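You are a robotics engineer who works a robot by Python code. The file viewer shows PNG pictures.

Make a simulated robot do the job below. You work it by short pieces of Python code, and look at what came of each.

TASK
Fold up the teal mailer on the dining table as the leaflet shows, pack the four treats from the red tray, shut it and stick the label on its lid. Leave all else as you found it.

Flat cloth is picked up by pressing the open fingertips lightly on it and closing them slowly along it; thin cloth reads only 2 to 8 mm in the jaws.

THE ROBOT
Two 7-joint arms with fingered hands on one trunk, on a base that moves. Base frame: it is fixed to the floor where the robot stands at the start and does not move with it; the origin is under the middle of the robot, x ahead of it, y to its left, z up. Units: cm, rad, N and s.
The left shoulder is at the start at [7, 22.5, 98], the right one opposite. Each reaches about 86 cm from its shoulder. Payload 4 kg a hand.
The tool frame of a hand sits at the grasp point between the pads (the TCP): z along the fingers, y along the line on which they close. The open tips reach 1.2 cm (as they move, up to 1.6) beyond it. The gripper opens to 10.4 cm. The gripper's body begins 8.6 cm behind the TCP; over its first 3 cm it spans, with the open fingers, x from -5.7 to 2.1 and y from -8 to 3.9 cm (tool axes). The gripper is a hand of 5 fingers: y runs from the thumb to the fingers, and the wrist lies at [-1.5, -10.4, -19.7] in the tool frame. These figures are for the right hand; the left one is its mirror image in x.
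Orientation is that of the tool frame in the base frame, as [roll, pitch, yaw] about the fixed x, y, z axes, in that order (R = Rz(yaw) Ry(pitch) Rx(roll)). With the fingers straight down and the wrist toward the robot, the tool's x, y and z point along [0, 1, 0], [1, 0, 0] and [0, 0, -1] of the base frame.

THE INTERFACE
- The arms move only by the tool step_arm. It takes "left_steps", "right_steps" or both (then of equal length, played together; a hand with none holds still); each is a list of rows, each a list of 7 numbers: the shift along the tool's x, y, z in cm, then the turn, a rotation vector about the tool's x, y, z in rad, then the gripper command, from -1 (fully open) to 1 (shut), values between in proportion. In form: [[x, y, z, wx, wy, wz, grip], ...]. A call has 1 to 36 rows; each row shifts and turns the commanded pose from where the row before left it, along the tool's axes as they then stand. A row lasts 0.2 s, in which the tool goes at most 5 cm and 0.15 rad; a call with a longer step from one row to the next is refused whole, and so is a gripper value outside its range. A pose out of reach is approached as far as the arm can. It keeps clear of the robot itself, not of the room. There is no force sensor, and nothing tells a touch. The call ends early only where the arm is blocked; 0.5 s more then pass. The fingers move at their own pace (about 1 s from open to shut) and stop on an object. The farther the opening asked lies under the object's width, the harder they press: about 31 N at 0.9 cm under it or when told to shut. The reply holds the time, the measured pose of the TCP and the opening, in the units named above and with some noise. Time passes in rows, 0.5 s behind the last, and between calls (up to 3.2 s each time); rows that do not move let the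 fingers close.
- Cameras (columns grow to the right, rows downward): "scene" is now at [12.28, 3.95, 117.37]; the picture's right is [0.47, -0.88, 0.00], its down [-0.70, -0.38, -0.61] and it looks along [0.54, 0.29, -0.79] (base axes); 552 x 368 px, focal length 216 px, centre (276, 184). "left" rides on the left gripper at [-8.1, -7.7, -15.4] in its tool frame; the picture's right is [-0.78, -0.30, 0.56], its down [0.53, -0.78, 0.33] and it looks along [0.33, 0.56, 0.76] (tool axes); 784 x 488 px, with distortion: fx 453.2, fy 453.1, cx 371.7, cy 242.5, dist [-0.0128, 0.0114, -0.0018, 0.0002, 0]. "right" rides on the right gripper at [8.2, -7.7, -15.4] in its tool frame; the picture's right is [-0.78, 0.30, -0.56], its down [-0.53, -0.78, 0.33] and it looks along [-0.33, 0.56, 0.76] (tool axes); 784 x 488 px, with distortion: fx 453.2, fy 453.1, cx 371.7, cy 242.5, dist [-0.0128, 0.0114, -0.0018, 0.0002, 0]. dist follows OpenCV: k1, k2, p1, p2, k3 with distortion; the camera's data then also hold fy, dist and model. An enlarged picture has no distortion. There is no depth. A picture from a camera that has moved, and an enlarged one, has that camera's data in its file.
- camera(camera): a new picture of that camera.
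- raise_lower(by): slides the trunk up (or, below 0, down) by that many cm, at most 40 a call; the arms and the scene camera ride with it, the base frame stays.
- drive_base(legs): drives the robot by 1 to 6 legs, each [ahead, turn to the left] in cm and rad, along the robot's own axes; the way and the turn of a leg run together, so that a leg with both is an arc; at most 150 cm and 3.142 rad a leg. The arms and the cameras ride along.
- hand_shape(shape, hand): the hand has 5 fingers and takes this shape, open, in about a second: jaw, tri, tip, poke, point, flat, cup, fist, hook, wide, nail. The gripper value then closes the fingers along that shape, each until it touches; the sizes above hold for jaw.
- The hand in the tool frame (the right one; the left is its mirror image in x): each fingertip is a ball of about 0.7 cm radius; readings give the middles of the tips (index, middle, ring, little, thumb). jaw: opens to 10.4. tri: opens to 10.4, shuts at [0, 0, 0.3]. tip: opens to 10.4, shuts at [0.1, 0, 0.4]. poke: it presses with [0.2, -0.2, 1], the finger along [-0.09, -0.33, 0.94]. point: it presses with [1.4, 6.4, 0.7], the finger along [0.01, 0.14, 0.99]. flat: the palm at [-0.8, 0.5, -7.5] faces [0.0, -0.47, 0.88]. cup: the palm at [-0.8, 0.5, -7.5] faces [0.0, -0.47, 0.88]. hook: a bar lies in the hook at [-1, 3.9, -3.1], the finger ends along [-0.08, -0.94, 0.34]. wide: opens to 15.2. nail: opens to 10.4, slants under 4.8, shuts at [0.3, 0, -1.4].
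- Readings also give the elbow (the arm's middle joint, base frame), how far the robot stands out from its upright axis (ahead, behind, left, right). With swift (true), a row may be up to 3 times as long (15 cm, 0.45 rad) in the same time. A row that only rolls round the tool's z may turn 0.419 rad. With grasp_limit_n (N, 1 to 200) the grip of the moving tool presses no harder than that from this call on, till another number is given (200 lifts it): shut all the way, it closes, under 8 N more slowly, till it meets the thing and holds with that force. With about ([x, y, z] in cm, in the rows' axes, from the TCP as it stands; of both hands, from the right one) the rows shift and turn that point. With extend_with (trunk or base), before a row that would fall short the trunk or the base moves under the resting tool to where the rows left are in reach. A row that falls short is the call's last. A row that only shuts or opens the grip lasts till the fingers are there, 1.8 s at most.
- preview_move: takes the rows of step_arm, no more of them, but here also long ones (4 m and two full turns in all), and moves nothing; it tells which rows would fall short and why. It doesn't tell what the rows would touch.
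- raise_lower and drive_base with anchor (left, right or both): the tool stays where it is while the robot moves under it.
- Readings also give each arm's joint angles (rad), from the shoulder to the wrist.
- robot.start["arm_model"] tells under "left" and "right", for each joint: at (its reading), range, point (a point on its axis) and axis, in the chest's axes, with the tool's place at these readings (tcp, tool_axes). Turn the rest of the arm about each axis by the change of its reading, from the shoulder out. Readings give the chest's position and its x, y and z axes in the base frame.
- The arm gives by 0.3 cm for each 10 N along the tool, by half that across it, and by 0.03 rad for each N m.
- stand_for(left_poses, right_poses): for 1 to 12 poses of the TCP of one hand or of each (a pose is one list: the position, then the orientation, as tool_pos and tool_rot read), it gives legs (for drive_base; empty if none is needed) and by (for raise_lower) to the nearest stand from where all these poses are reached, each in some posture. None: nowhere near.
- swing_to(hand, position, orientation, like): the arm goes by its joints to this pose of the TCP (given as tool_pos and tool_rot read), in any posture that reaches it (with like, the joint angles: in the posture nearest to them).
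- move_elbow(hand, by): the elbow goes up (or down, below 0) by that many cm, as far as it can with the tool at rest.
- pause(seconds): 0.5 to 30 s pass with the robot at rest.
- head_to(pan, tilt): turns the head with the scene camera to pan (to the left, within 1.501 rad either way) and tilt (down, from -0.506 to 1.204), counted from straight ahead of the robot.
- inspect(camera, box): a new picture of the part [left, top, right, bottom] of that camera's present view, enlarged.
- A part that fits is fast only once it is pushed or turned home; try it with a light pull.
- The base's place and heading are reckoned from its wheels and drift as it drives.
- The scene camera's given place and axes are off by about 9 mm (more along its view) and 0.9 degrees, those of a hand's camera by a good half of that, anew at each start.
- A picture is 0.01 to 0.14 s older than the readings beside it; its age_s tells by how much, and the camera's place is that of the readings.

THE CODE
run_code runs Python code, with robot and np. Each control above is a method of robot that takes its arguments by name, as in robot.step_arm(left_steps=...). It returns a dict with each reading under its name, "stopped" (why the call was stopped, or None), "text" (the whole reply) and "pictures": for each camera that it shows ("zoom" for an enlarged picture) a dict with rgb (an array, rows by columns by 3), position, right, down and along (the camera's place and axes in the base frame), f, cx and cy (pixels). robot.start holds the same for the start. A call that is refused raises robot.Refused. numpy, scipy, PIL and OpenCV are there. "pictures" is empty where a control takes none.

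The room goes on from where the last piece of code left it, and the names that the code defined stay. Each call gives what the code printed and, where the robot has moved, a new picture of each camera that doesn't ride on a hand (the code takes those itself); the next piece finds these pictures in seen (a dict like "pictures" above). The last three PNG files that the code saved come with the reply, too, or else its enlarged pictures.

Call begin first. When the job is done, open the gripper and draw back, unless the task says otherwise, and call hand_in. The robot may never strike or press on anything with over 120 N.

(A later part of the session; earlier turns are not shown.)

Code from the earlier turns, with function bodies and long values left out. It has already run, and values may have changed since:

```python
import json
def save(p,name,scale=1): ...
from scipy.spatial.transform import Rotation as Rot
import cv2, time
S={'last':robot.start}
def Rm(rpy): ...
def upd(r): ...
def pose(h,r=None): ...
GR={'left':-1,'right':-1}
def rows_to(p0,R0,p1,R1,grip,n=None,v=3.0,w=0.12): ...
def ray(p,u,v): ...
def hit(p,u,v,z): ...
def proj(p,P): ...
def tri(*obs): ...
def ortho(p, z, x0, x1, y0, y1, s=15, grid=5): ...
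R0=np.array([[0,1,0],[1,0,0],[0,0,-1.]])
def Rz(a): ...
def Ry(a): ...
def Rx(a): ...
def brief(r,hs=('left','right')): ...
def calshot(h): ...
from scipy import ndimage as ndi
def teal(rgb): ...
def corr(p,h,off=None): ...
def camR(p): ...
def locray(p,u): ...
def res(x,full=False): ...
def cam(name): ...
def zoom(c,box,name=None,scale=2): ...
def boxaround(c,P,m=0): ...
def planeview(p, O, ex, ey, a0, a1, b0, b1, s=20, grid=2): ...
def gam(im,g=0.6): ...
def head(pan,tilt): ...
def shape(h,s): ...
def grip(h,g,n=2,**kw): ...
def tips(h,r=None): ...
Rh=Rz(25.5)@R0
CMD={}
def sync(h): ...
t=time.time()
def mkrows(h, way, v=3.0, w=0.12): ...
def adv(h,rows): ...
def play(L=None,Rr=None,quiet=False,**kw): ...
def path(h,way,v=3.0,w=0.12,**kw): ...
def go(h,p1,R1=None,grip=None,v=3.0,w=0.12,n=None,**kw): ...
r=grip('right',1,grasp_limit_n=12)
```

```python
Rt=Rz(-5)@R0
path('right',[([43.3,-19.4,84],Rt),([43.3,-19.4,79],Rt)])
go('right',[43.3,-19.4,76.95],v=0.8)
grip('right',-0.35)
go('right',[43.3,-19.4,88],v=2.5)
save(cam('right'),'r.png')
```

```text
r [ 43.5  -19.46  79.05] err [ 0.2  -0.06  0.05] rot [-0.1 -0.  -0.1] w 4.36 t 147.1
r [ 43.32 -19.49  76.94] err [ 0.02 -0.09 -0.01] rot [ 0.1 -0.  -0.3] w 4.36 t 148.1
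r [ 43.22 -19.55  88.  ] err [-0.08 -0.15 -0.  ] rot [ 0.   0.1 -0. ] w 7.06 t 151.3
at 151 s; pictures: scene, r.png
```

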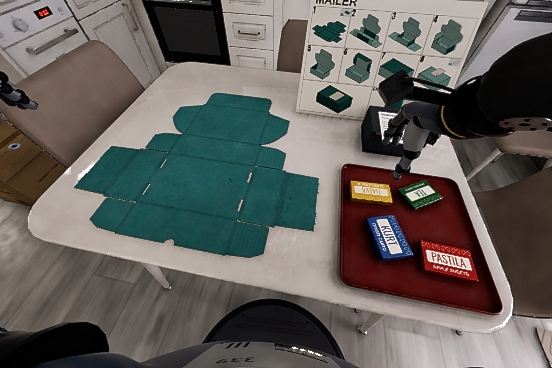

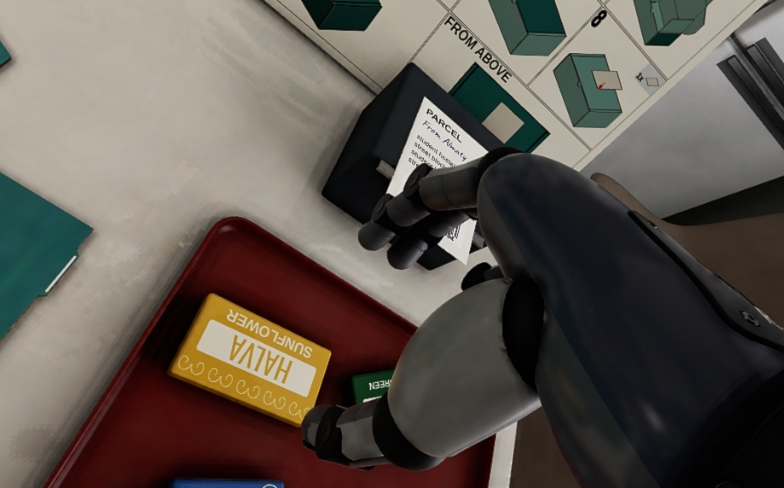

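```python
go('right',[36,-20,102],R0); shape('right','jaw')
go('left',[36,25,104],R0)
ims=[]
for pan,tilt in [(1.45,0.9),(0.7,1.2)]:
    head(pan,tilt); p=cam('scene'); ims.append(p)
save(np.hstack([gam(p['rgb'],0.7) for p in ims]),'c.png',1.3)
save(gam(ortho(ims[1],0,-40,90,-40,110,s=5,grid=10),0.7),'o.png')
print(S['last']['text'])
```

```text
r [ 36.01 -20.03 102.23] err [ 0.01 -0.03  0.23] rot [ 0.   0.1 -0. ] w 7.06 t 152.9
l [ 36.22  24.92 104.18] err [ 0.22 -0.08  0.18] rot [ 0.1  0.3 -0.2] w 10.37 t 155.9
time_s: 160.1
left_tool_pos: [36.23, 24.95, 104.17]
left_tool_rot: [-3.138, 0.0, 1.567]
left_gripper_width: 10.37
left_shape: jaw
left_fingertips: [[-0.62, 5.86, 0.31], [1.05, 5.91, 0.4], [2.79, 6.04, 0.01], [4.38, 5.76, -1.9], [0.02, -5.87, 0.18]]
left_joint angles: [-0.213, 2.009, 1.093, 2.211, 1.909, -1.548, 1.004]
left_elbow: [11.12, 51.51, 113.23]
right_tool_pos: [35.98, -19.89, 102.17]
right_tool_rot: [-3.138, -0.002, 1.57]
right_gripper_width: 9.66
right_shape: jaw
right_fingertips: [[0.6, 5.82, 0.36], [-1.1, 5.92, 0.33], [-2.8, 5.95, 0.0], [-4.25, 5.73, -2.0], [-0.05, -5.93, 0.09]]
right_joint angles: [2.424, 1.047, -1.506, 2.279, 1.813, -1.688, 1.251]
right_elbow: [19.22, -50.01, 111.46]
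trunk travel left (down, up): [-47.5, 46.5]
robot x, y, heading: [-0.15, -0.12, -0.003]
stands out: [43.8, 27.0, 59.0, 56.5]
chest position: [-0.09, -0.0, 97.98]
chest axes: [[1.0, 0.0, -0.0001], [0.0, 1.0, 0.0], [0.0001, 0.0, 1.0]]
head pan, tilt: [0.7, 1.201]
at 161 s; pictures: scene, c.png, o.png
```

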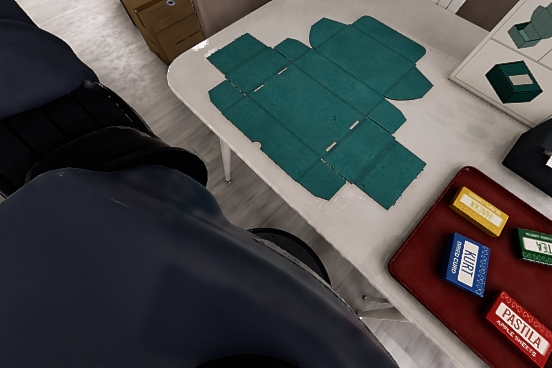

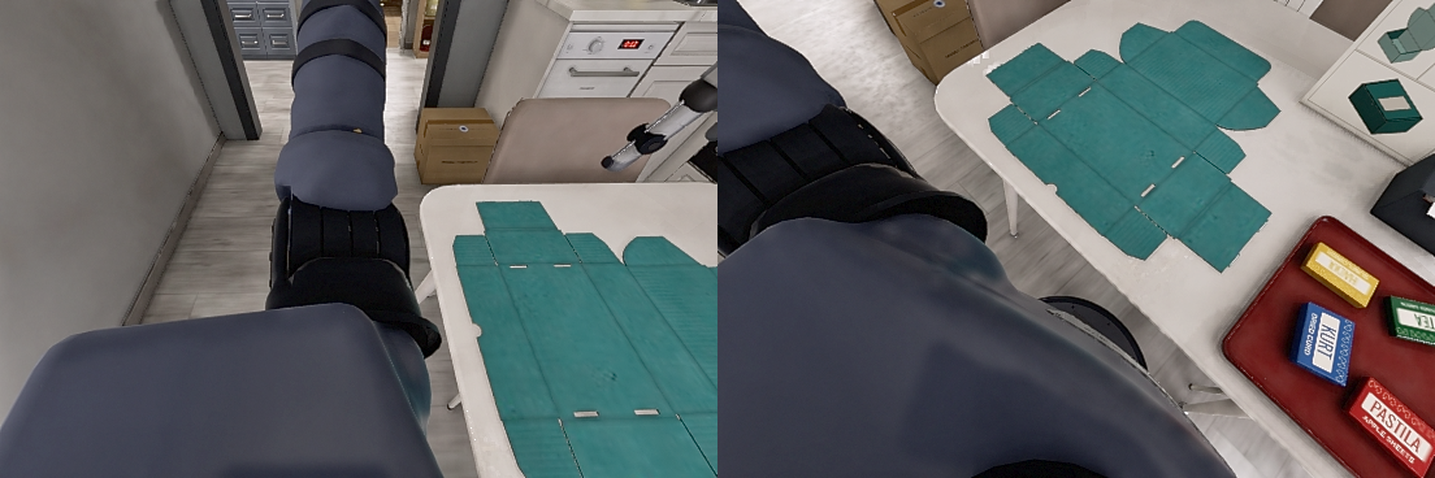

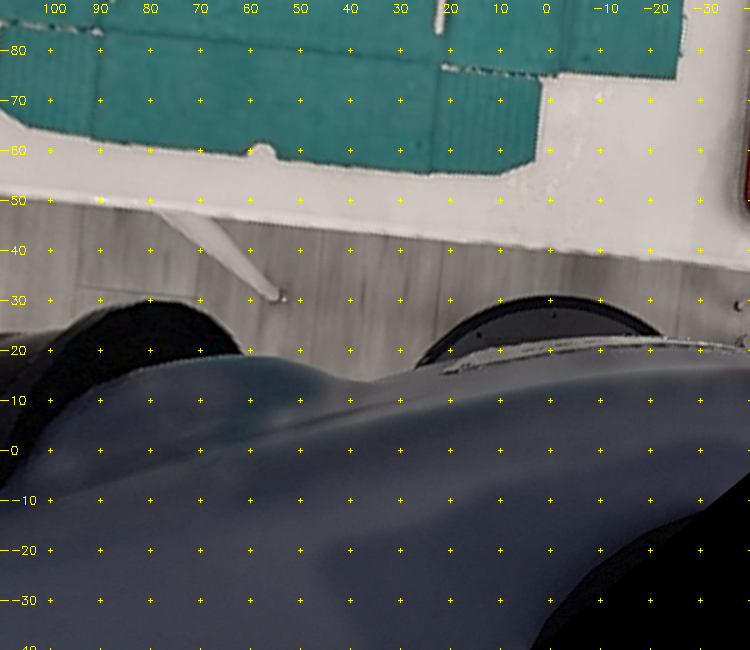

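```python
print(hit(ims[0],133/1.3,320/1.3,0),hit(ims[0],222/1.3,139/1.3,0))
print(hit(ims[0],540/1.3,100/1.3,85),hit(ims[0],540/1.3,100/1.3,80))
head(-1.5,0.7); p=cam('scene'); save(gam(p['rgb'],.7),'c.png',1.3)
```

```text
[-82.64  69.65   0.  ] [-68.8  210.27   0.  ]
[61.76 73.52 85.  ] [70.15 83.48 80.  ]
at 166 s; pictures: scene, c.png
```

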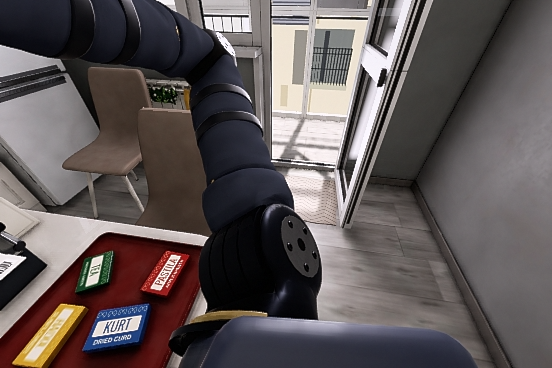

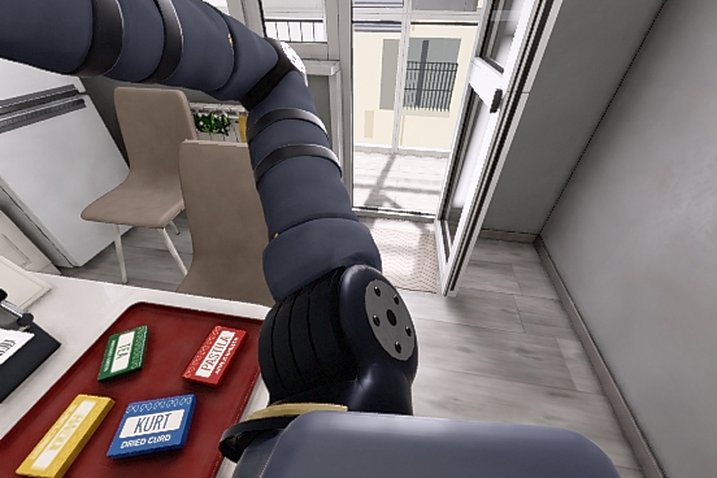

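```python
head(0,0.85)
r=upd(robot.drive_base(legs=[[-5.3,0],[0,1.574],[25.4,0],[0,-1.665]])); print(r['text'])
for h in('left','right'): sync(h)
```

```text
time_s: 180.0
left_tool_pos: [32.78, 47.09, 104.0]
left_tool_rot: [-3.136, 0.002, 1.494]
left_gripper_width: 10.37
left_shape: jaw
left_fingertips: [[-0.62, 5.86, 0.31], [1.05, 5.91, 0.4], [2.79, 6.04, 0.01], [4.38, 5.76, -1.9], [0.02, -5.87, 0.18]]
left_joint angles: [-0.211, 2.009, 1.091, 2.213, 1.911, -1.546, 1.004]
left_elbow: [9.81, 75.6, 113.0]
right_tool_pos: [29.39, 2.22, 102.29]
right_tool_rot: [-3.139, -0.003, 1.496]
right_gripper_width: 9.66
right_shape: jaw
right_fingertips: [[0.6, 5.82, 0.36], [-1.1, 5.92, 0.33], [-2.8, 5.95, 0.0], [-4.25, 5.73, -2.0], [-0.05, -5.93, 0.09]]
right_joint angles: [2.423, 1.047, -1.503, 2.278, 1.813, -1.689, 1.25]
right_elbow: [9.9, -26.36, 111.69]
trunk travel left (down, up): [-47.4, 46.6]
robot x, y, heading: [-5.29, 25.26, -0.075]
stands out: [43.8, 27.0, 59.0, 56.5]
chest position: [-5.12, 24.97, 97.87]
chest axes: [[0.9972, -0.0742, -0.0001], [0.0742, 0.9972, -0.0003], [0.0001, 0.0003, 1.0]]
head pan, tilt: [0.0, 0.85]
at 181 s; pictures: scene
```

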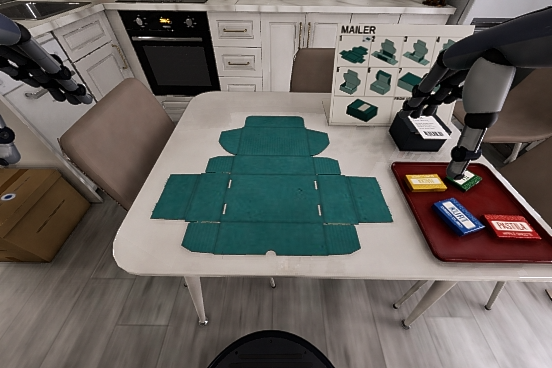

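```python
SL=np.array([[4.04,11.43],[-4.04,11.43],[4.04,-11.43],[-4.04,-11.43]])
BX={'o':np.array([42.33,20.8,75.0]),'yaw':-5.77}
def RB(): return Rz(BX['yaw'])
def W(u,v=None,z=None):
    p=np.array(u,float) if v is None else np.array([u,v,z],float)
    return BX['o']+p@RB().T
def Bc(P): return (np.array(P)-BX['o'])@RB()
def top(p,z=0.2,u0=-18,u1=42,v0=-32,v1=32,s=17,grid=5):
    # right = -v ; labels are -v
    return planeview(p,W(0,0,z),-RB()[:,1],RB()[:,0],-v1,-v0,u0,u1,s=s,grid=grid)
def findslots(p,tol=2.0,setit=True):
    s=25; im=top(p,0.2,-9,9,-15,15,s=s,grid=0); m=(teal(im)<0.25)&(im.sum(2)>60)
    lab,n=ndi.label(m); A=[];Bq=[]
    for k in range(1,n+1):
        a=(lab==k).sum()/s/s
        if 0.5<a<2.5:
            r,c=ndi.center_of_mass(lab==k); q=np.array([9-(r+.5)/s,15-(c+.5)/s])
            d=np.linalg.norm(SL-q,axis=1)
            if d.min()<tol: A.append(SL[d.argmin()]);Bq.append(q)
    A=np.array(A);Bq=np.array(Bq)
    if len(A)<2: print('slots not found',Bq); return
    a=A-A.mean(0);b=Bq-Bq.mean(0); th=np.degrees(np.arctan2((a[:,0]*b[:,1]-a[:,1]*b[:,0]).sum(),(a*b).sum()))
    t=Bq.mean(0)-Rz(th)[:2,:2]@A.mean(0)
    print('slots',len(A),'shift',t,'turn',round(th,2),'res',np.abs(A@Rz(th)[:2,:2].T+t-Bq).max().round(2))
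    if setit: BX['o']=W(t[0],t[1],0); BX['yaw']+=th
z=zoom('scene',[195,150,355,260]); findslots(z,3); findslots(z); print(BX)
z1=zoom('scene',[145,150,280,262]); z2=zoom('scene',[265,150,400,262]); z3=zoom('scene',[200,105,345,180])
a=top(z1,s=20);b=top(z2,s=20);c=top(z3,s=20)
im=c.copy(); im[int(32*20):,:640]=a[int(32*20):,:640]; im[int(32*20):,640:]=b[int(32*20):,640:]
save(gam(im,.7),'o.png')
```

```text
slots 4 shift [0.4  0.03] turn 0.35 res 0.03
slots 4 shift [ 0. -0.] turn 0.01 res 0.03
{'o': array([42.74, 20.79, 75.  ]), 'yaw': np.float64(-5.404488692124315)}
at 185 s; pictures: o.png
```

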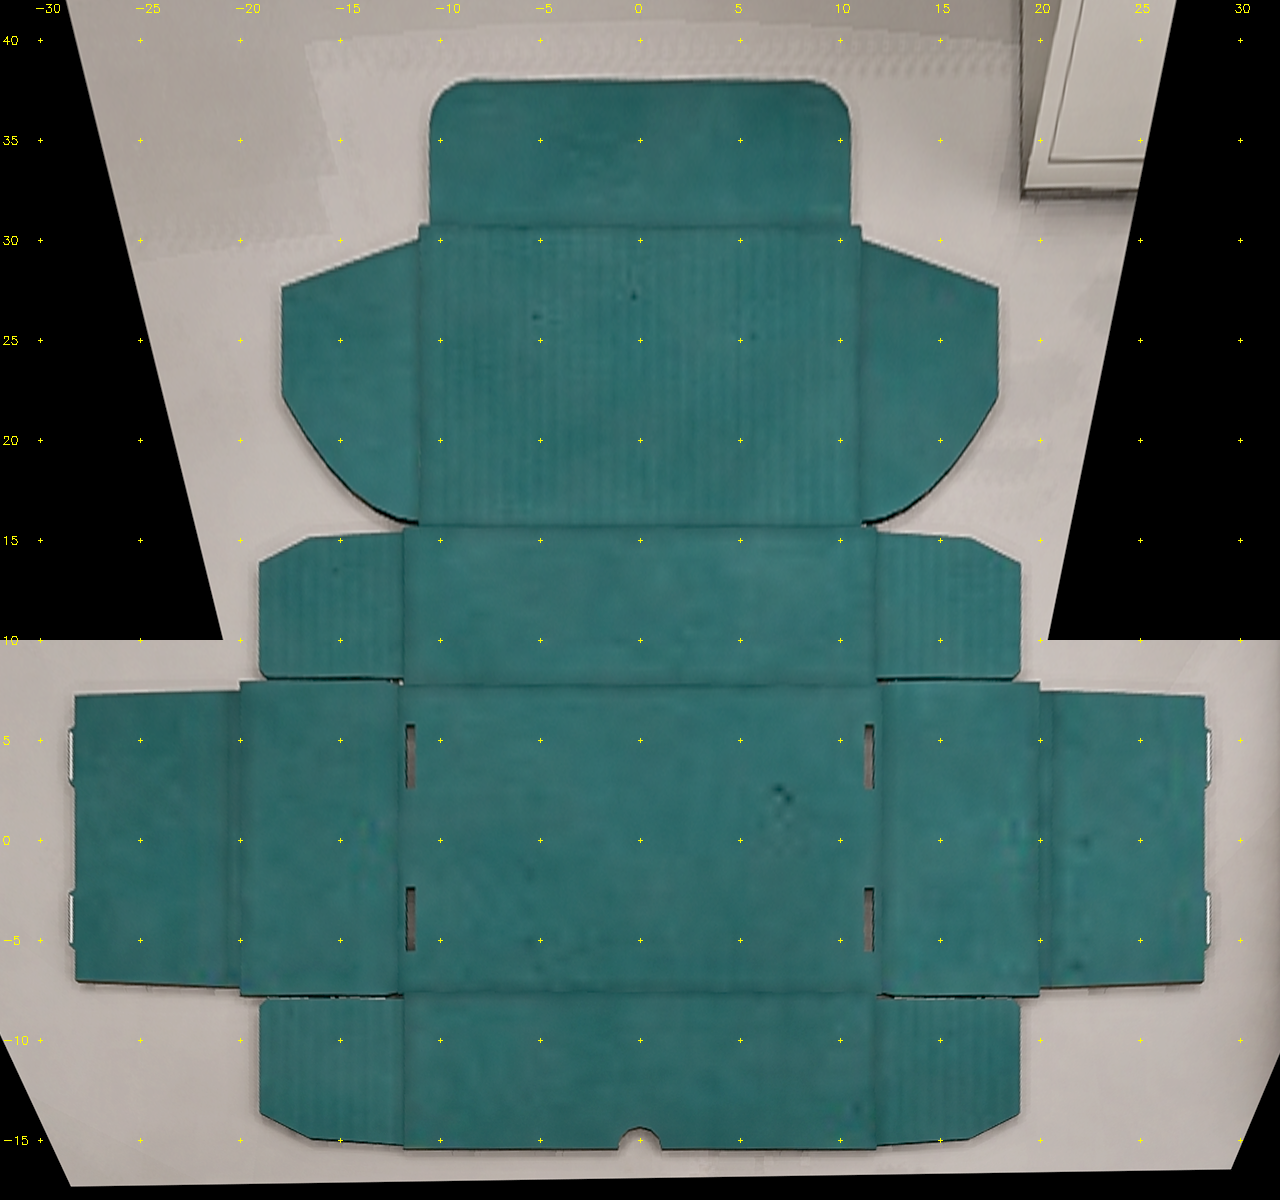

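```python
go('right',W(0,-4,35),RB()@Rz(90)@R0)
head(0,0.25)
shape('right','nail'); r=grip('right',0.3); r=grip('right',0.3); print(r['right_fingertips'])
p,R=pose('right')
z=zoom('scene',boxaround('scene',[p+R@[0,8,2],p+R@[0,-8,-7]]))
save(gam(planeview(z,p,-R[:,1],-R[:,2],-7,7,-1.5,7,s=80,grid=1)),'c.png')
z=zoom('right',boxaround('right',[p+R@[0,5,0],p+R@[0,-5,0],p+R@[0,-5,-3],p+R@[0,5,-3]],20),'z.png',1)
```

```text
r [ 42.36  16.84 109.82] err [ 0.    0.03 -0.18] rot [-0.   0.1  0.3] w 9.66 t 189.8
[[0.28, 2.48, -1.43], [-0.81, -0.37, -4.74], [-2.5, -0.72, -5.5], [-3.68, -0.82, -6.19], [0.08, -2.61, -1.51]]
at 195 s; pictures: scene, c.png, z.png
```

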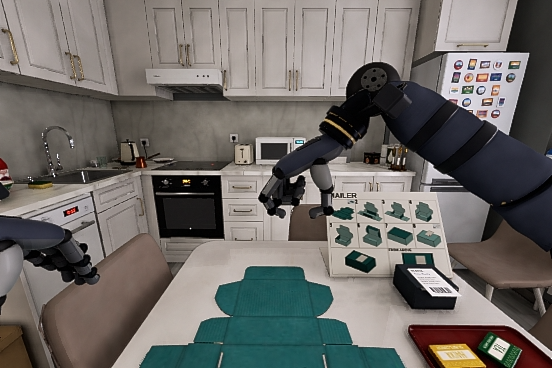

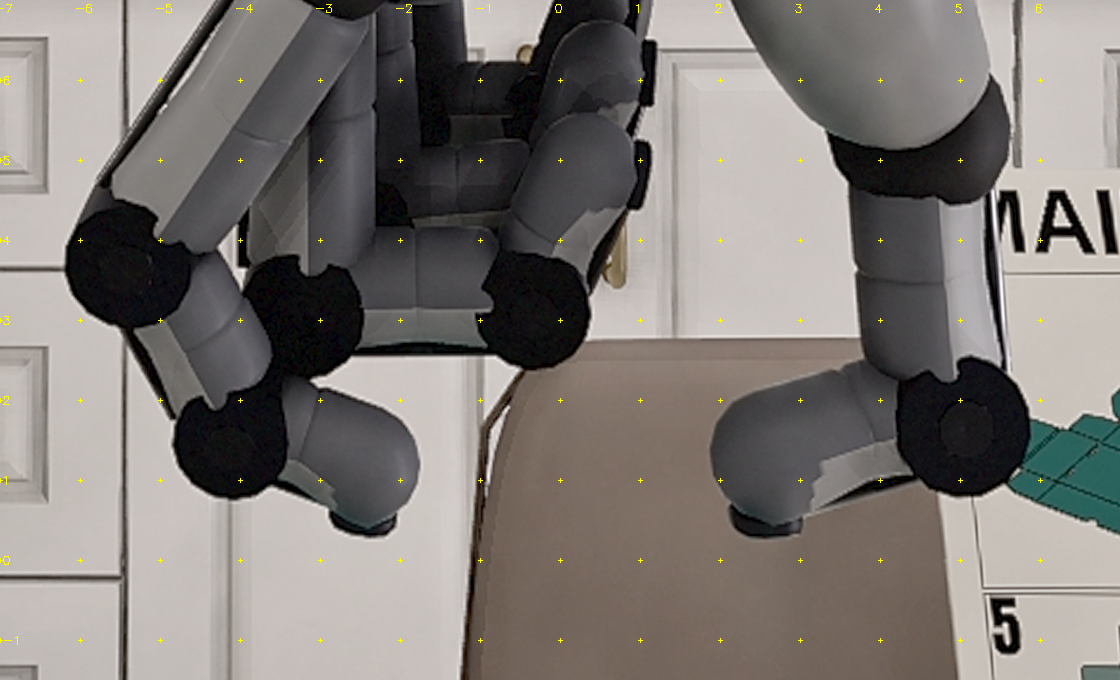

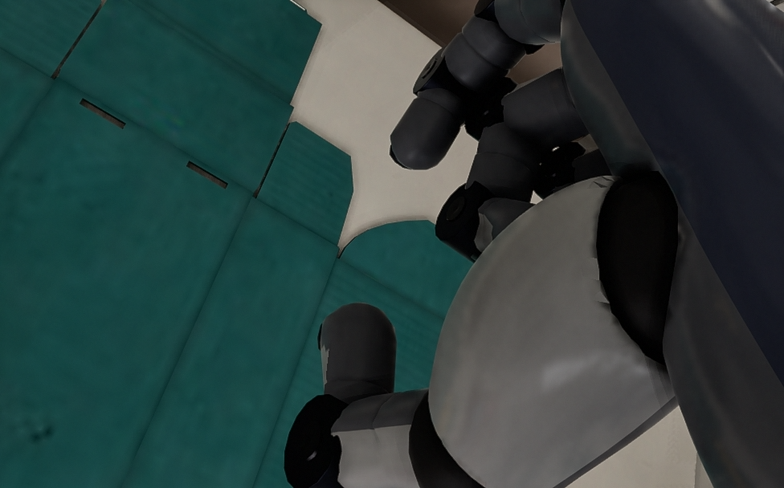

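```python
def HR(yaw=0,pitch=0,roll=0):
    # box-frame hand orientation: yaw about z; pitch>0 tilts so that the fingers side (+y tool) goes UP; roll about tool y
    return RB()@Rz(yaw)@Ry(-pitch)@Rx(roll)@R0
def at(P,R,off):  # TCP so that the tool point off is at box point P
    return W(P)-R@np.array(off,float)
def btips(h): return Bc(tips(h))
head(0,0.85)
go('right',W(-13,-14,18),HR(10))
Rl=HR(-80)
go('left',W(1,6,20),Rl)
shape('left','jaw')
go('left',W(1,6,3),Rl,grip=-0.3)
for z in [1.8,1.5,1.3,1.1,0.9]:
    go('left',W(1,6,z),quiet=True); upd(robot.pause(seconds=0.5)); print(z,Bc(pose('left')[0]),btips('left')[:,2])
```

```text
r [28.62  7.93 93.14] err [ 0.15 -0.15  0.14] rot [-0.  -0.2 -0.2] w 3.51 t 199.2
l [44.46 26.68 95.06] err [0.16 0.01 0.06] rot [-0.2  0.2 -0.2] w 10.37 t 202.1
l [44.34 26.87 77.86] err [ 0.04  0.2  -0.14] rot [-0.3  0.   0. ] w 7.01 t 204.7
1.8 [1.19 6.19 1.69] [1.34 1.34 1.71 2.97 1.32]
1.5 [1.02 6.15 1.44] [1.09 1.09 1.46 2.72 1.07]
1.3 [1.   6.01 1.41] [1.02 1.   1.4  2.65 0.99]
1.1 [0.93 6.03 1.45] [1.04 1.05 1.47 2.73 1.12]
0.9 [0.94 5.98 1.42] [1.02 1.03 1.46 2.72 1.13]
at 210 s; pictures: scene
```

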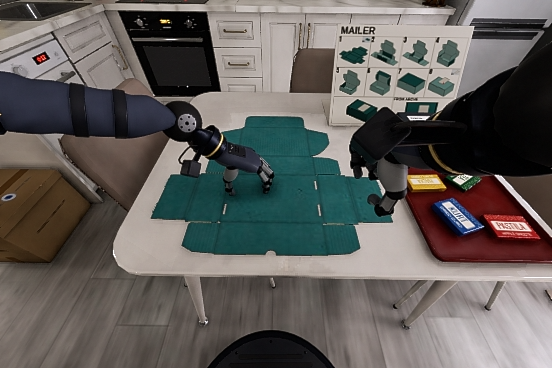

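```python
go('left',W(1,6,1.1),quiet=True)
findslots(zoom('scene',[195,150,355,260]),setit=False)
NT=np.array([0.15,-2.15,-0.35])
Rr=HR(0,5)
go('right',at([-16.4,-6,5],Rr,NT),Rr)
go('right',at([-16.4,-6,1],Rr,NT),v=1.5)
for z in [0.5,0.3,0.1,-0.1,-0.25]:
    go('right',at([-16.4,-6,z],Rr,NT),quiet=True); upd(robot.pause(seconds=0.5)); p,R=pose('right'); print(z,Bc(p+R@NT),btips('right')[[0,4]].ravel())
def look(h,P,rad,name,g=0.7,scale=1):
    P=W(P); pts=[P+np.array(d)*rad for d in [(1,0,0),(-1,0,0),(0,1,0),(0,-1,0),(0,0,1),(0,0,-1)]]
    z=zoom(h,boxaround(h,pts)); 
    if name: save(gam(z['rgb'],g),name,scale)
    return z
z=look('right',[-15,-6,0.5],4,'z.png')
```

```text
slots 3 shift [-0.03 -0.  ] turn 0.1 res 0.03
!! None ['right hand out of reach, approached as far as the arm can: row 1 (row 1: joint 4 at its end (1 is at the shoulder); short by 2.6 cm and 0.035 rad)']
r [28.52  8.   93.12] err [-0.15 -0.09  0.14] rot [-0.2 -0.2  0.1] w 3.51 t 211.4
!! None ['right hand out of reach, approached as far as the arm can: row 1 (row 1: joint 4 at its end (1 is at the shoulder); short by 0.9 cm and 0.0 rad)']
r [28.6   8.42 92.66] err [-0.24  0.03  0.18] rot [-0.1  0.1  0.1] w 3.51 t 212.1
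!! None ['right hand out of reach, approached as far as the arm can: row 1 (row 1: joint 4 at its end (1 is at the shoulder); short by 2.4 cm and 0.0 rad)']
r [29.06  8.62 92.26] err [ 0.2   0.14 -0.02] rot [ 0.  -0.1  0.1] w 3.51 t 212.8
0.5 [-14.62 -13.63  17.64] [-10.08 -12.69  18.68 -15.05 -13.78  18.8 ]
!! None ['right hand out of reach, approached as far as the arm can: row 1 (row 1: joint 4 at its end (1 is at the shoulder); short by 2.4 cm and 0.0 rad)']
r [28.85  8.85 92.08] err [-0.1   0.17  0.02] rot [ 0.1 -0.3  0.1] w 3.51 t 214.0
0.3 [-14.78 -13.53  17.43] [-10.24 -12.59  18.47 -15.21 -13.68  18.59]
!! None ['right hand out of reach, approached as far as the arm can: row 1 (row 1: joint 4 at its end (1 is at the shoulder); short by 2.2 cm and 0.0 rad)']
r [29.09  8.96 91.78] err [0.17 0.08 0.12] rot [ 0.2 -0.   0.1] w 3.51 t 214.9
0.1 [-14.62 -13.3   17.17] [-10.06 -12.37  18.18 -15.04 -13.45  18.34]
!! None ['right hand out of reach, approached as far as the arm can: row 1 (row 1: joint 4 at its end (1 is at the shoulder); short by 2.4 cm and 0.0 rad)']
r [28.98  9.2  91.59] err [-0.07  0.23  0.14] rot [ 0.2 -0.2  0. ] w 3.51 t 215.9
-0.1 [-14.69 -13.08  16.98] [-10.14 -12.15  17.99 -15.11 -13.23  18.15]
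!! None ['right hand out of reach, approached as far as the arm can: row 1 (row 1: joint 4 at its end (1 is at the shoulder); short by 2.3 cm and 0.0 rad)']
r [29.21  9.24 91.14] err [ 0.01  0.07 -0.01] rot [ 0.2 -0.3  0. ] w 3.51 t 216.8
-0.25 [-14.53 -12.98  16.53] [ -9.97 -12.05  17.54 -14.95 -13.13  17.7 ]
at 217 s; pictures: scene, z.png
```

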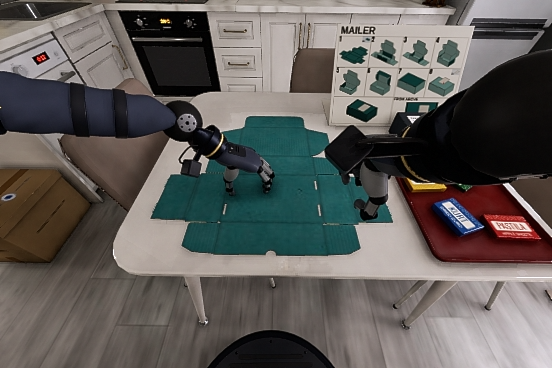

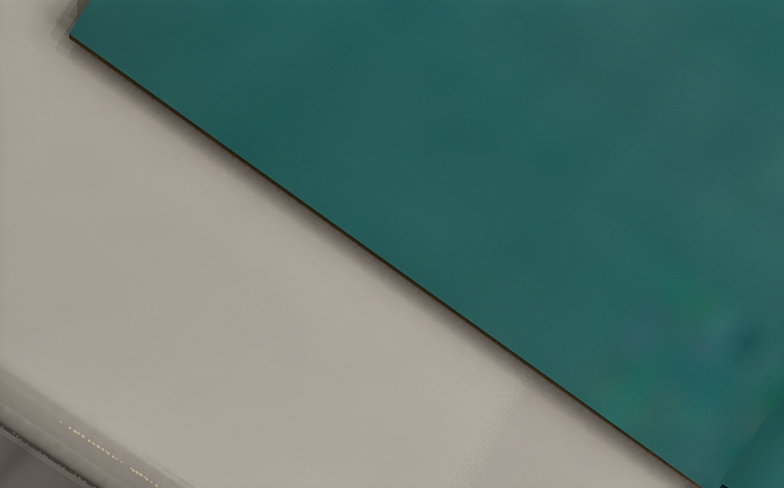

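```python
class Bad(Exception): pass
def prev(L=None,Rr=None):
    d={k:v for k,v in (('left',L),('right',Rr)) if v}
    n=max(len(v) for v in d.values())
    for h in d: d[h]=d[h]+[[0,0,0,0,0,0,d[h][-1][6]]]*(n-len(d[h]))
    r=robot.preview_move(**{h+'_steps':d[h][:36] for h in d})
    return [l for l in r['text'].split('\n') if 'fall short' in l]
def play(L=None,Rr=None,quiet=False,check=True,**kw):
    d={k:v for k,v in (('left',L),('right',Rr)) if v}
    n=max(len(v) for v in d.values())
    for h in d: d[h]=d[h]+[[0,0,0,0,0,0,d[h][-1][6]]]*(n-len(d[h]))
    for i in range(0,n,36):
        if check and any(np.abs(np.array(d[h][i:i+36])[:,:3]).sum()+20*np.abs(np.array(d[h][i:i+36])[:,3:6]).sum()>2 for h in d):
            e=prev(d['left'][i:i+36] if 'left' in d else None,d['right'][i:i+36] if 'right' in d else None)
            if e: raise Bad('preview (chunk %d): %s'%(i,e))
        r=upd(robot.step_arm(**{h+'_steps':d[h][i:i+36] for h in d},**kw))
        for h in d: adv(h,d[h][i:i+36])
        bad=r['stopped'] or 'short' in r['text']
        if bad:
            msg=(r['stopped'],[l for l in r['text'].split('\n') if 'short' in l or 'block' in l])
            for h in ('left','right'): sync(h)
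            raise Bad(str(msg)+str([(h,Bc(pose(h)[0])) for h in d]))
    if not quiet:
        for h in d:
            p,R=pose(h); print(h[0],Bc(p),'err',(p-CMD[h][0])@RB(),'rot',np.degrees(Rot.from_matrix(R@CMD[h][1].T).as_rotvec()@RB()).round(1),'w',r[h+'_gripper_width'],'t',r['time_s'])
    return r
def trunk(by,**kw):
    r=upd(robot.raise_lower(by=by,**kw)); 
    for h in('left','right'): sync(h)
    print('chest',r['chest position'],r['stopped'])
go('left',W(1,6,6))
trunk(18)
head(0,1.0)
findslots(zoom('scene',[205,130,345,240]))
go('left',W(1,6,4),Rl); go('left',W(1,6,1.1),v=1)
go('right',at([-16.4,-6,5],Rr,NT),Rr)
go('right',at([-16.4,-6,1],Rr,NT),v=1.5)
for z in [0.5,0.3,0.1,-0.1,-0.25]:
    go('right',at([-16.4,-6,z],Rr,NT),quiet=True); upd(robot.pause(seconds=0.5)); p,R=pose('right'); print(z,Bc(p+R@NT),btips('right')[[0,4]].ravel())
z=look('right',[-15,-6,0.5],4,'z.png')
```

```text
l [1.11 6.06 5.89] err [ 0.11  0.06 -0.11] rot [-0.1  0.   0. ] w 6.5 t 218.2
chest [-5.05, 24.83, 115.88] None
slots 4 shift [ 0.06 -0.03] turn -0.03 res 0.03
Traceback (most recent call last):
  File "code27", line 36, in <module>
    go('left',W(1,6,4),Rl); go('left',W(1,6,1.1),v=1)
    ~~^^^^^^^^^^^^^^^^^^^^
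  File "code18", line 50, in go
    return path(h,[(p1,R1,grip,n)],v,w,**kw)
  File "code18", line 48, in path
    return play(L=rows,**kw) if h=='left' else play(Rr=rows,**kw)
           ~~~~^^^^^^^^^^^^^
  File "code27", line 16, in play
    if e: raise Bad('preview (chunk %d): %s'%(i,e))
          ^^^^^^^^^^^^^^^^^^^^^^^^^^^^^^^^^^^^^^^^^
Bad: preview (chunk 0): ['left hand would fall short: row 3, 4, 5, 6, 7 (row 3: joint 1, 2 at its end (1 is at the shoulder); short by 2.4 cm and 0.0 rad; another posture of the arm reaches the last pose; with extend_with the robot looks for a place from which the rows are in reach)']
at 222 s; pictures: scene, 330_zoom.png
```

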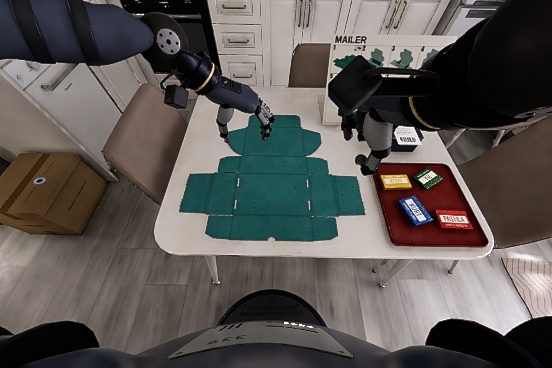

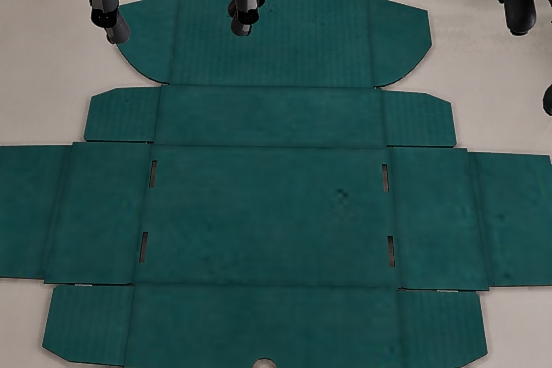

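```python
AM=robot.start['arm_model']
def fk(h,q,jac=False):
    m=AM[h]; Rr_=np.eye(3); t=np.zeros(3); pts=[];axs=[]
    for i in range(7):
        a=Rr_@np.array(m['axis'][i]); a/=np.linalg.norm(a); c=Rr_@np.array(m['point'][i])+t
        pts.append(c);axs.append(a)
        Q=cv2.Rodrigues(a*(q[i]-m['at'][i]))[0]; Rr_=Q@Rr_; t=Q@(t-c)+c
    p=Rr_@np.array(m['tcp'])+t; R=Rr_@np.array(m['tool_axes']).T
    return p,R,np.array(pts),np.array(axs)
def chest(dz=0,dfwd=0):
    r=S['last']; C=np.array(r['chest axes']).T; return np.array(r['chest position'])+[0,0,dz]+C[:,0]*dfwd,C
def ik(h,p,R,q0,dz=0,dfwd=0,it=60):
    c,C=chest(dz,dfwd); pt=C.T@(p-c); Rt=C.T@R
    rg=np.array(AM[h]['range']); mid=rg.mean(1); hw=(rg[:,1]-rg[:,0])/2; q=np.array(q0,float)
    for k in range(it):
        pp,RR,pts,axs=fk(h,q)
        e=np.r_[(pt-pp)/30,cv2.Rodrigues(Rt@RR.T)[0].ravel()]
        J=np.vstack([np.cross(axs,pp-pts).T/30,axs.T])
        Jp=J.T@np.linalg.inv(J@J.T+1e-3*np.eye(6))
        s=(q-mid)/hw; dq=Jp@e
        if k<it-8: dq=dq-0.25*(np.eye(7)-np.linalg.pinv(J)@J)@(s**5+0.1*s)
        n=np.abs(dq).max(); q=np.clip(q+dq*min(1,0.4/max(n,1e-9)),rg[:,0],rg[:,1])
    pp,RR,pts,axs=fk(h,q); err=np.linalg.norm(pt-pp)+30*np.linalg.norm(cv2.Rodrigues(Rt@RR.T)[0])
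    return q,err,np.minimum(q-rg[:,0],rg[:,1]-q).min(),Bc(c+C@pts[3])
def postures(h,p,R,n=10,**kw):
    rg=np.array(AM[h]['range']); out=[]; rs=np.random.RandomState(0)
    for k in range(n):
        q0=S['last'][h+'_joint angles'] if k==0 else rg[:,0]+(0.15+0.7*rs.rand(7))*(rg[:,1]-rg[:,0])
        q,e,m,el=ik(h,p,R,q0,**kw)
        if e<0.3 and not any(np.abs(q-o[0]).max()<0.3 for o in out): out.append((q,m,el))
    return sorted(out,key=lambda o:-o[1])
for h in ('left','right'):
    q=S['last'][h+'_joint angles']; c,C=chest(); print(h,q,c+C@fk(h,q)[0],pose(h)[0])
for o in postures('left',W(1,6,1.1),Rl): print('L',o)
for o in postures('right',at([-16.4,-6,0],Rr,NT),Rr): print('R',o)
```

```text
left [-1.077, 2.525, 1.002, 1.81, 2.302, -0.665, -0.634] [44.42 26.67 98.93] [44.52 26.81 98.97]
right [2.238, 0.901, -1.618, 2.512, 1.571, -1.452, 1.487] [ 29.19   9.2  109.3 ] [ 29.17   9.23 109.32]
L (array([ 0.66,  0.5 , -0.88,  1.62,  1.2 , -1.18, -0.68]), np.float64(0.823461246439247), array([-22.64,  36.92,  18.15]))
L (array([ 0.69,  0.52, -0.93,  1.62, -1.92,  1.15,  2.47]), np.float64(0.5295040398248525), array([-22.19,  37.51,  18.93]))
L (array([ 1.36,  0.61, -1.91,  1.62, -1.4 ,  0.54,  2.54]), np.float64(0.45886519077653887), array([-14.49,  40.02,  34.4 ]))
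R (array([ 0.09,  0.46, -1.09,  2.28, -0.38, -1.6 ,  1.12]), np.float64(0.23629411974620362), array([-36.56, -35.95,  10.81]))
R (array([-0.28,  0.19, -0.73,  2.28, -0.53, -1.38,  0.7 ]), np.float64(0.236252774900505), array([-48.01, -27.78,   9.07]))
R (array([ 1.41,  0.21, -2.4 ,  2.28, -2.82,  1.64, -0.68]), np.float64(0.046361873219192606), array([ -8.52, -27.63,  34.36]))
at 222 s; pictures: none, as the robot has not moved
```

```python
def swing(h,p,R,like=None,pick=0):
    if like is None: like=postures(h,p,R)[pick][0]
    r=upd(robot.swing_to(hand=h,position=[float(x) for x in p],orientation=[float(x) for x in Rot.from_matrix(R).as_euler('xyz')],like=[float(x) for x in like]))
    sync(h); print(h,r['stopped'],Bc(pose(h)[0]),r[h+'_joint angles'],Bc(r[h+'_elbow']))
swing('left',W(1,14,24),Rl,like=[0.9,0.6,-0.88,1.7,1.2,-1.4,-0.5])
swing('right',W(-6,-16,22),HR(15),like=[0.9,0.5,-1.0,2.0,0.3,-1.7,1.0])
```

```text
left None [ 1.02 14.02 24.  ] [1.045, 0.702, -0.71, 1.824, 1.583, -1.555, -0.466] [-18.56  43.13  27.92]
right None [ -5.94 -15.89  22.05] [1.016, 0.946, -0.859, 2.464, 0.97, -1.653, 1.016] [-21.91 -48.29  30.07]
at 230 s; pictures: scene
```

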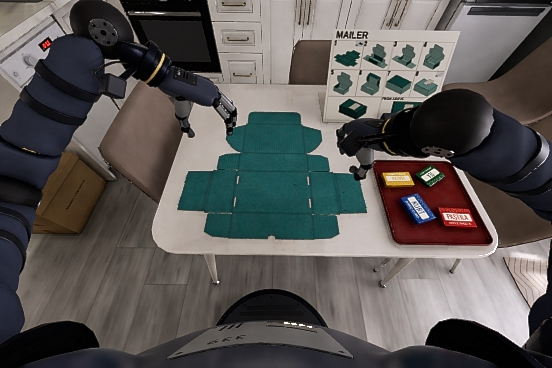

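```python
go('left',W(1,6,4),Rl); go('left',W(1,6,1.1),v=1)
path('right',[(at([-10,-12,10],Rr,NT),Rr),(at([-16.4,-6,4],Rr,NT),Rr)])
go('right',at([-16.4,-6,1],Rr,NT),v=1.5)
for z in [0.5,0.3,0.1,-0.1,-0.25]:
    go('right',at([-16.4,-6,z],Rr,NT),quiet=True); upd(robot.pause(seconds=0.5)); p,R=pose('right'); print(z,Bc(p+R@NT),btips('right')[[0,4]].ravel())
z=look('right',[-15,-6,0.5],4,'z.png')
print(S['last']['right_joint angles'])
```

```text
l [0.95 5.94 4.1 ] err [-0.05 -0.06  0.1 ] rot [ 0.1 -0.1  0.2] w 6.72 t 232.0
l [1.11 5.92 1.38] err [ 0.11 -0.08  0.28] rot [-0.3 -0.3  0.2] w 6.68 t 233.0
r [-14.14  -5.93   3.77] err [ 0.08  0.22 -0.07] rot [-0.1 -0.2  0. ] w 3.51 t 235.3
r [-14.25  -6.14   0.97] err [-0.03  0.01  0.13] rot [-0.1 -0.2  0. ] w 3.51 t 236.4
0.5 [-16.41  -5.89   0.52] [-11.9   -5.75   2.02 -16.97  -5.96   1.63]
0.3 [-16.3   -6.02   0.38] [-11.79  -5.89   1.88 -16.87  -6.09   1.49]
0.1 [-16.47  -6.09   0.04] [-11.96  -5.95   1.54 -17.03  -6.16   1.15]
-0.1 [-16.23  -5.98  -0.07] [-11.72  -5.84   1.43 -16.79  -6.04   1.04]
-0.25 [-16.38  -6.05  -0.25] [-11.87  -5.91   1.25 -16.95  -6.12   0.86]
[0.497, 0.571, -1.499, 2.271, -0.202, -1.7, 1.499]
at 242 s; pictures: scene, z.png
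```

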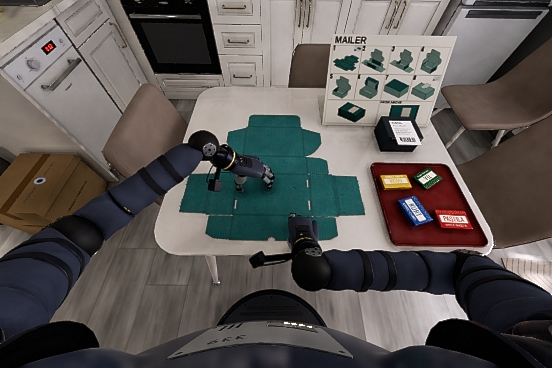

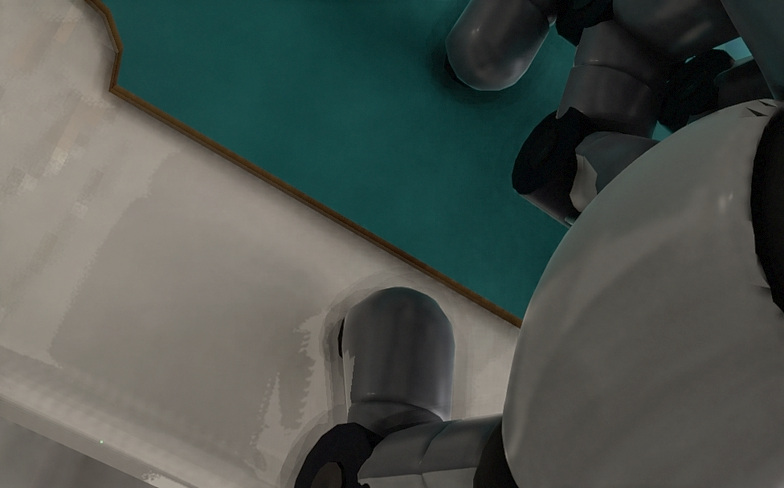

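```python
def settle(t=0.5): return upd(robot.pause(seconds=t))
for z in [-0.4,-0.55,-0.7]:
    go('right',at([-16.4,-6,z],Rr,NT),quiet=True); settle(); p,R=pose('right'); print(z,Bc(p+R@NT),btips('right')[[0,4]].ravel(),S['last']['right_fingertips'][4])
```

```text
-0.4 [-16.2   -6.06  -0.35] [-11.69  -5.93   1.15 -16.76  -6.13   0.76] [0.08, -2.61, -1.51]
-0.55 [-16.35  -5.97  -0.42] [-11.84  -5.83   1.08 -16.97  -6.01   0.8 ] [0.1, -2.65, -1.62]
-0.7 [-16.33  -5.84  -0.49] [-11.76  -5.81   0.94 -16.98  -5.89   0.59] [0.1, -2.7, -1.49]
at 245 s; pictures: scene
```

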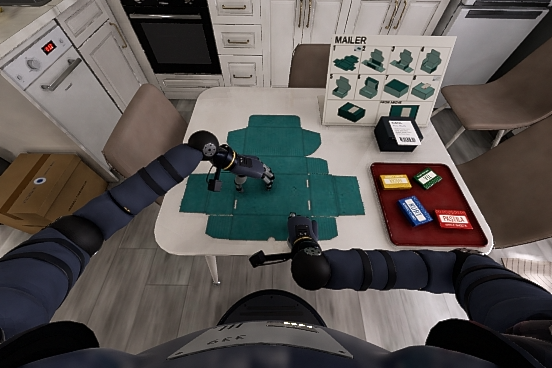

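```python
go('right',at([-16.4,-6,-0.5],Rr,NT),quiet=True)
ims=[]
for u in [-15.6,-15.2,-14.8,-14.4]:
    go('right',at([u,-6,-0.5],Rr,NT),v=0.25,quiet=True); settle(); p,R=pose('right'); print(u,Bc(p+R@NT),btips('right')[[0,4]].ravel(),S['last']['right_fingertips'][4])
    ims.append(gam(look('right',[u,-6,0.5],3.5,None)['rgb']))
def mont(ims,name,cols=2,scale=1):
    while len(ims)%cols: ims=ims+[np.zeros_like(ims[0])]
    h,w=ims[0].shape[:2]; ims=[cv2.resize(i,(w,h)) for i in ims]
    save(np.vstack([np.hstack(ims[i:i+cols]) for i in range(0,len(ims),cols)]),name,scale)
mont(ims,'c.png',2,0.8)
```

```text
-15.6 [-15.6   -5.88  -0.42] [-11.04  -5.85   1.02 -16.08  -5.95   0.67] [0.08, -2.53, -1.48]
-15.2 [-15.18  -5.99  -0.44] [-10.61  -5.96   0.99 -15.77  -5.98   0.64] [0.16, -2.64, -1.48]
-14.8 [-14.89  -5.81  -0.47] [-10.32  -5.77   0.97 -15.48  -5.73   0.61] [0.22, -2.64, -1.48]
-14.4 [-14.28  -6.01  -0.48] [ -9.71  -5.97   0.95 -14.82  -5.91   0.63] [0.25, -2.59, -1.51]
at 252 s; pictures: scene, c.png
```

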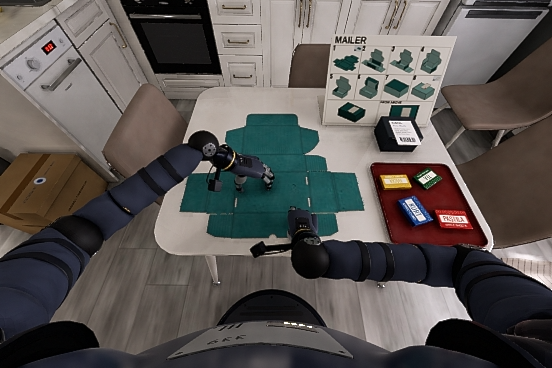

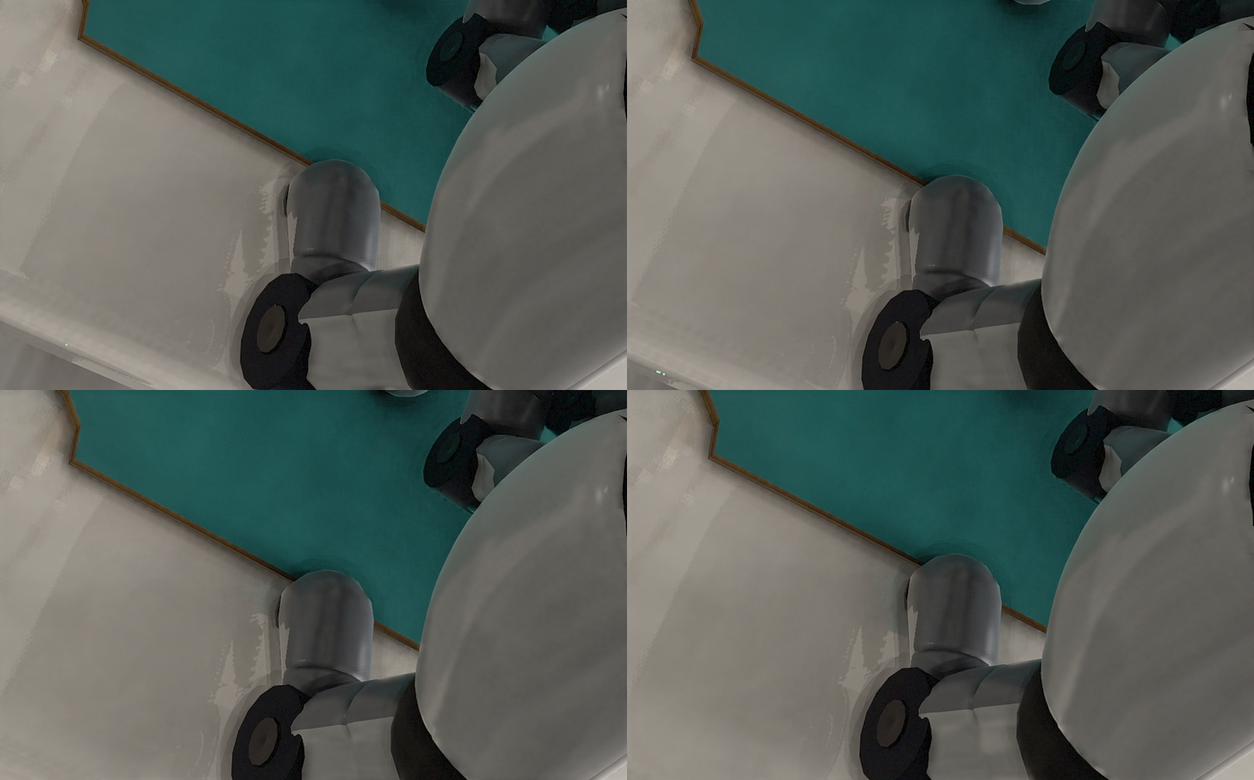

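```python
ims=[]
for u,z in [(-14.3,-0.2),(-14.2,0.1),(-14.1,0.5),(-14.0,1.0)]:
    go('right',at([u,-6,z],Rr,NT),v=0.15,quiet=True); settle(); p,R=pose('right'); print(u,Bc(p+R@NT),btips('right')[[0,4]].ravel(),S['last']['right_fingertips'][4])
    ims.append(gam(look('right',[u,-6,0.5],3.5,None)['rgb']))
mont(ims,'c.png',2,0.8)
findslots(zoom('scene',[205,130,345,240]),setit=False); print(btips('left'))
```

```text
-14.3 [-14.11  -5.97  -0.27] [ -9.54  -5.93   1.18 -14.65  -5.87   0.85] [0.25, -2.59, -1.51]
-14.2 [-14.22  -5.92   0.07] [ -9.65  -5.88   1.5  -14.75  -5.89   1.24] [0.18, -2.58, -1.57]
-14.1 [-14.14  -5.9    0.55] [ -9.57  -5.86   1.98 -14.67  -5.87   1.72] [0.18, -2.58, -1.57]
-14.0 [-14.07  -5.89   0.99] [ -9.5   -5.86   2.42 -14.6   -5.86   2.16] [0.18, -2.58, -1.57]
slots 3 shift [0.99 0.11] turn 1.95 res 0.01
[[ 1.32  1.7   0.93]
 [ 2.97  2.01  0.99]
 [ 4.62  2.2   1.4 ]
 [ 6.17  2.44  2.67]
 [ 0.45 10.01  0.98]]
at 258 s; pictures: scene, c.png
```

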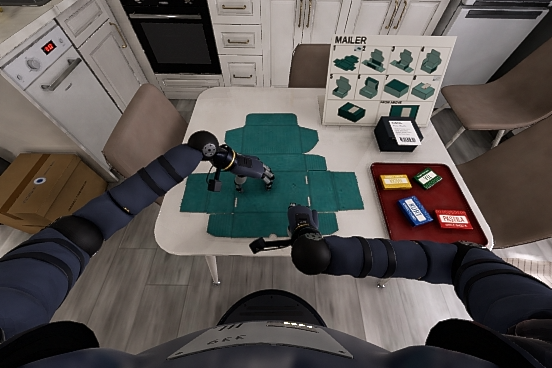

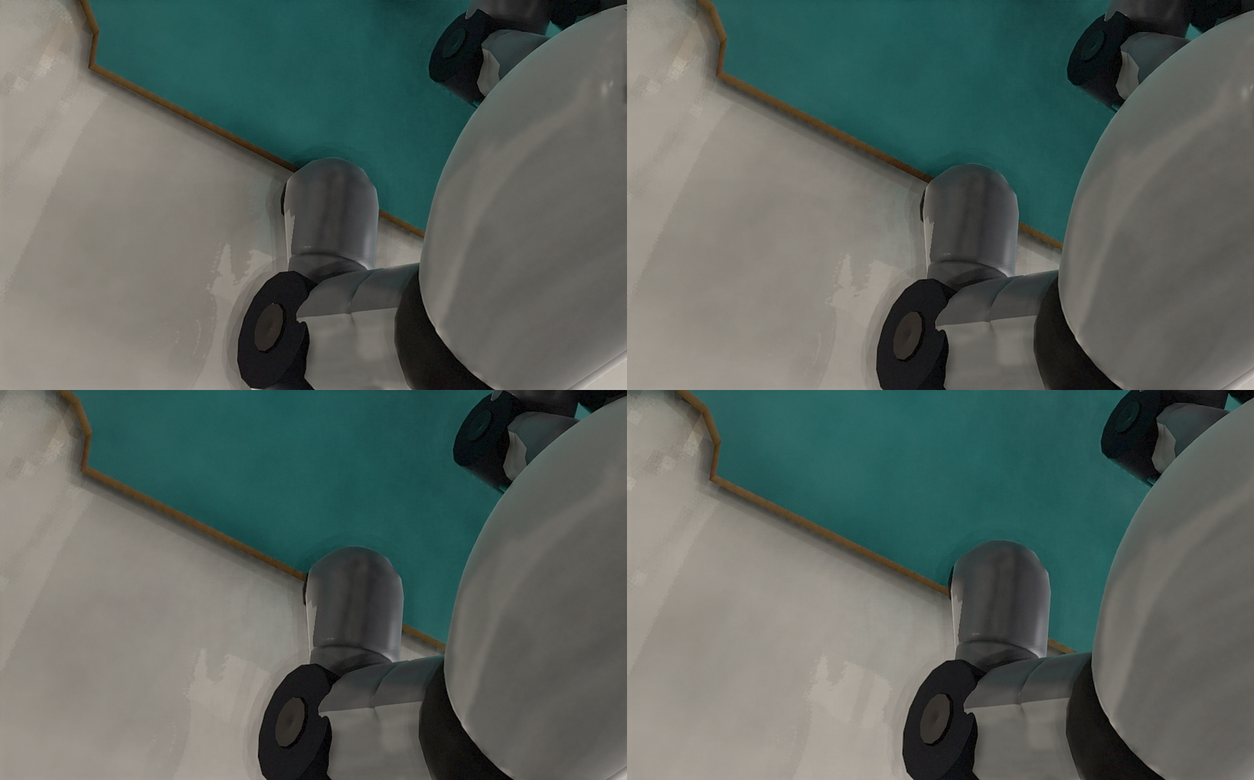

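```python
go('right',at([-15,-6,6],Rr,NT),quiet=True)
go('left',W(1,6,3),quiet=True)
findslots(zoom('scene',[205,130,345,240])); print(BX)
Rl=HR(-80); go('left',W(0,4,3),Rl,quiet=True); go('left',W(0,4,0.9),v=1)
go('right',W(-4,-26,14),HR(45))
shape('right','tip'); r=grip('right',0.5); r=grip('right',0.5); TT=np.array(r['right_fingertips'][4]); print(TT)
Rr=HR(90,38)
go('right',at([0,-30,7],Rr,TT),Rr)
go('right',at([0,-29.8,2],Rr,TT),v=1.5)
for z in [1.2,1.0,0.85,0.7,0.55]:
    go('right',at([0,-29.8,z],Rr,TT),quiet=True); settle(); p,R=pose('right'); print(z,Bc(p+R@TT),btips('right')[[0,4]].ravel())
z=look('right',[0,-29,0.5],4,'z.png')
```

```text
slots 2 shift [0.91 0.12] turn 2.27 res 0.03
{'o': array([43.71, 20.78, 75.  ]), 'yaw': np.float64(-3.164918685927932)}
l [0.08 3.97 1.34] err [ 0.08 -0.03  0.44] rot [-0.1 -0.3 -0. ] w 6.72 t 261.2
r [ -3.78 -26.    13.88] err [ 0.22 -0.   -0.12] rot [ 0.1 -0.1  0.1] w 3.68 t 264.2
[-0.06 -2.11  0.28]
r [ -0.14 -28.48   8.53] err [-0.08  0.03  0.01] rot [ 0.2 -0.  -0. ] w 2.5 t 270.4
r [ -0.07 -28.34   3.45] err [-0.01 -0.03 -0.07] rot [ 0.  -0.1 -0.1] w 2.5 t 272.4
1.2 [  0.   -29.67   1.19] [ -0.05 -26.38   3.54   0.   -29.67   1.19]
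1.0 [ -0.02 -29.71   0.96] [ -0.06 -26.42   3.31  -0.02 -29.71   0.96]
0.85 [  0.09 -29.81   0.86] [  0.04 -26.52   3.21   0.09 -29.81   0.86]
0.7 [  0.1  -29.64   0.75] [  0.06 -26.36   3.11   0.04 -29.55   0.77]
0.55 [ -0.02 -29.71   0.6 ] [ -0.06 -26.42   2.96  -0.09 -29.58   0.7 ]
at 278 s; pictures: scene, z.png
```

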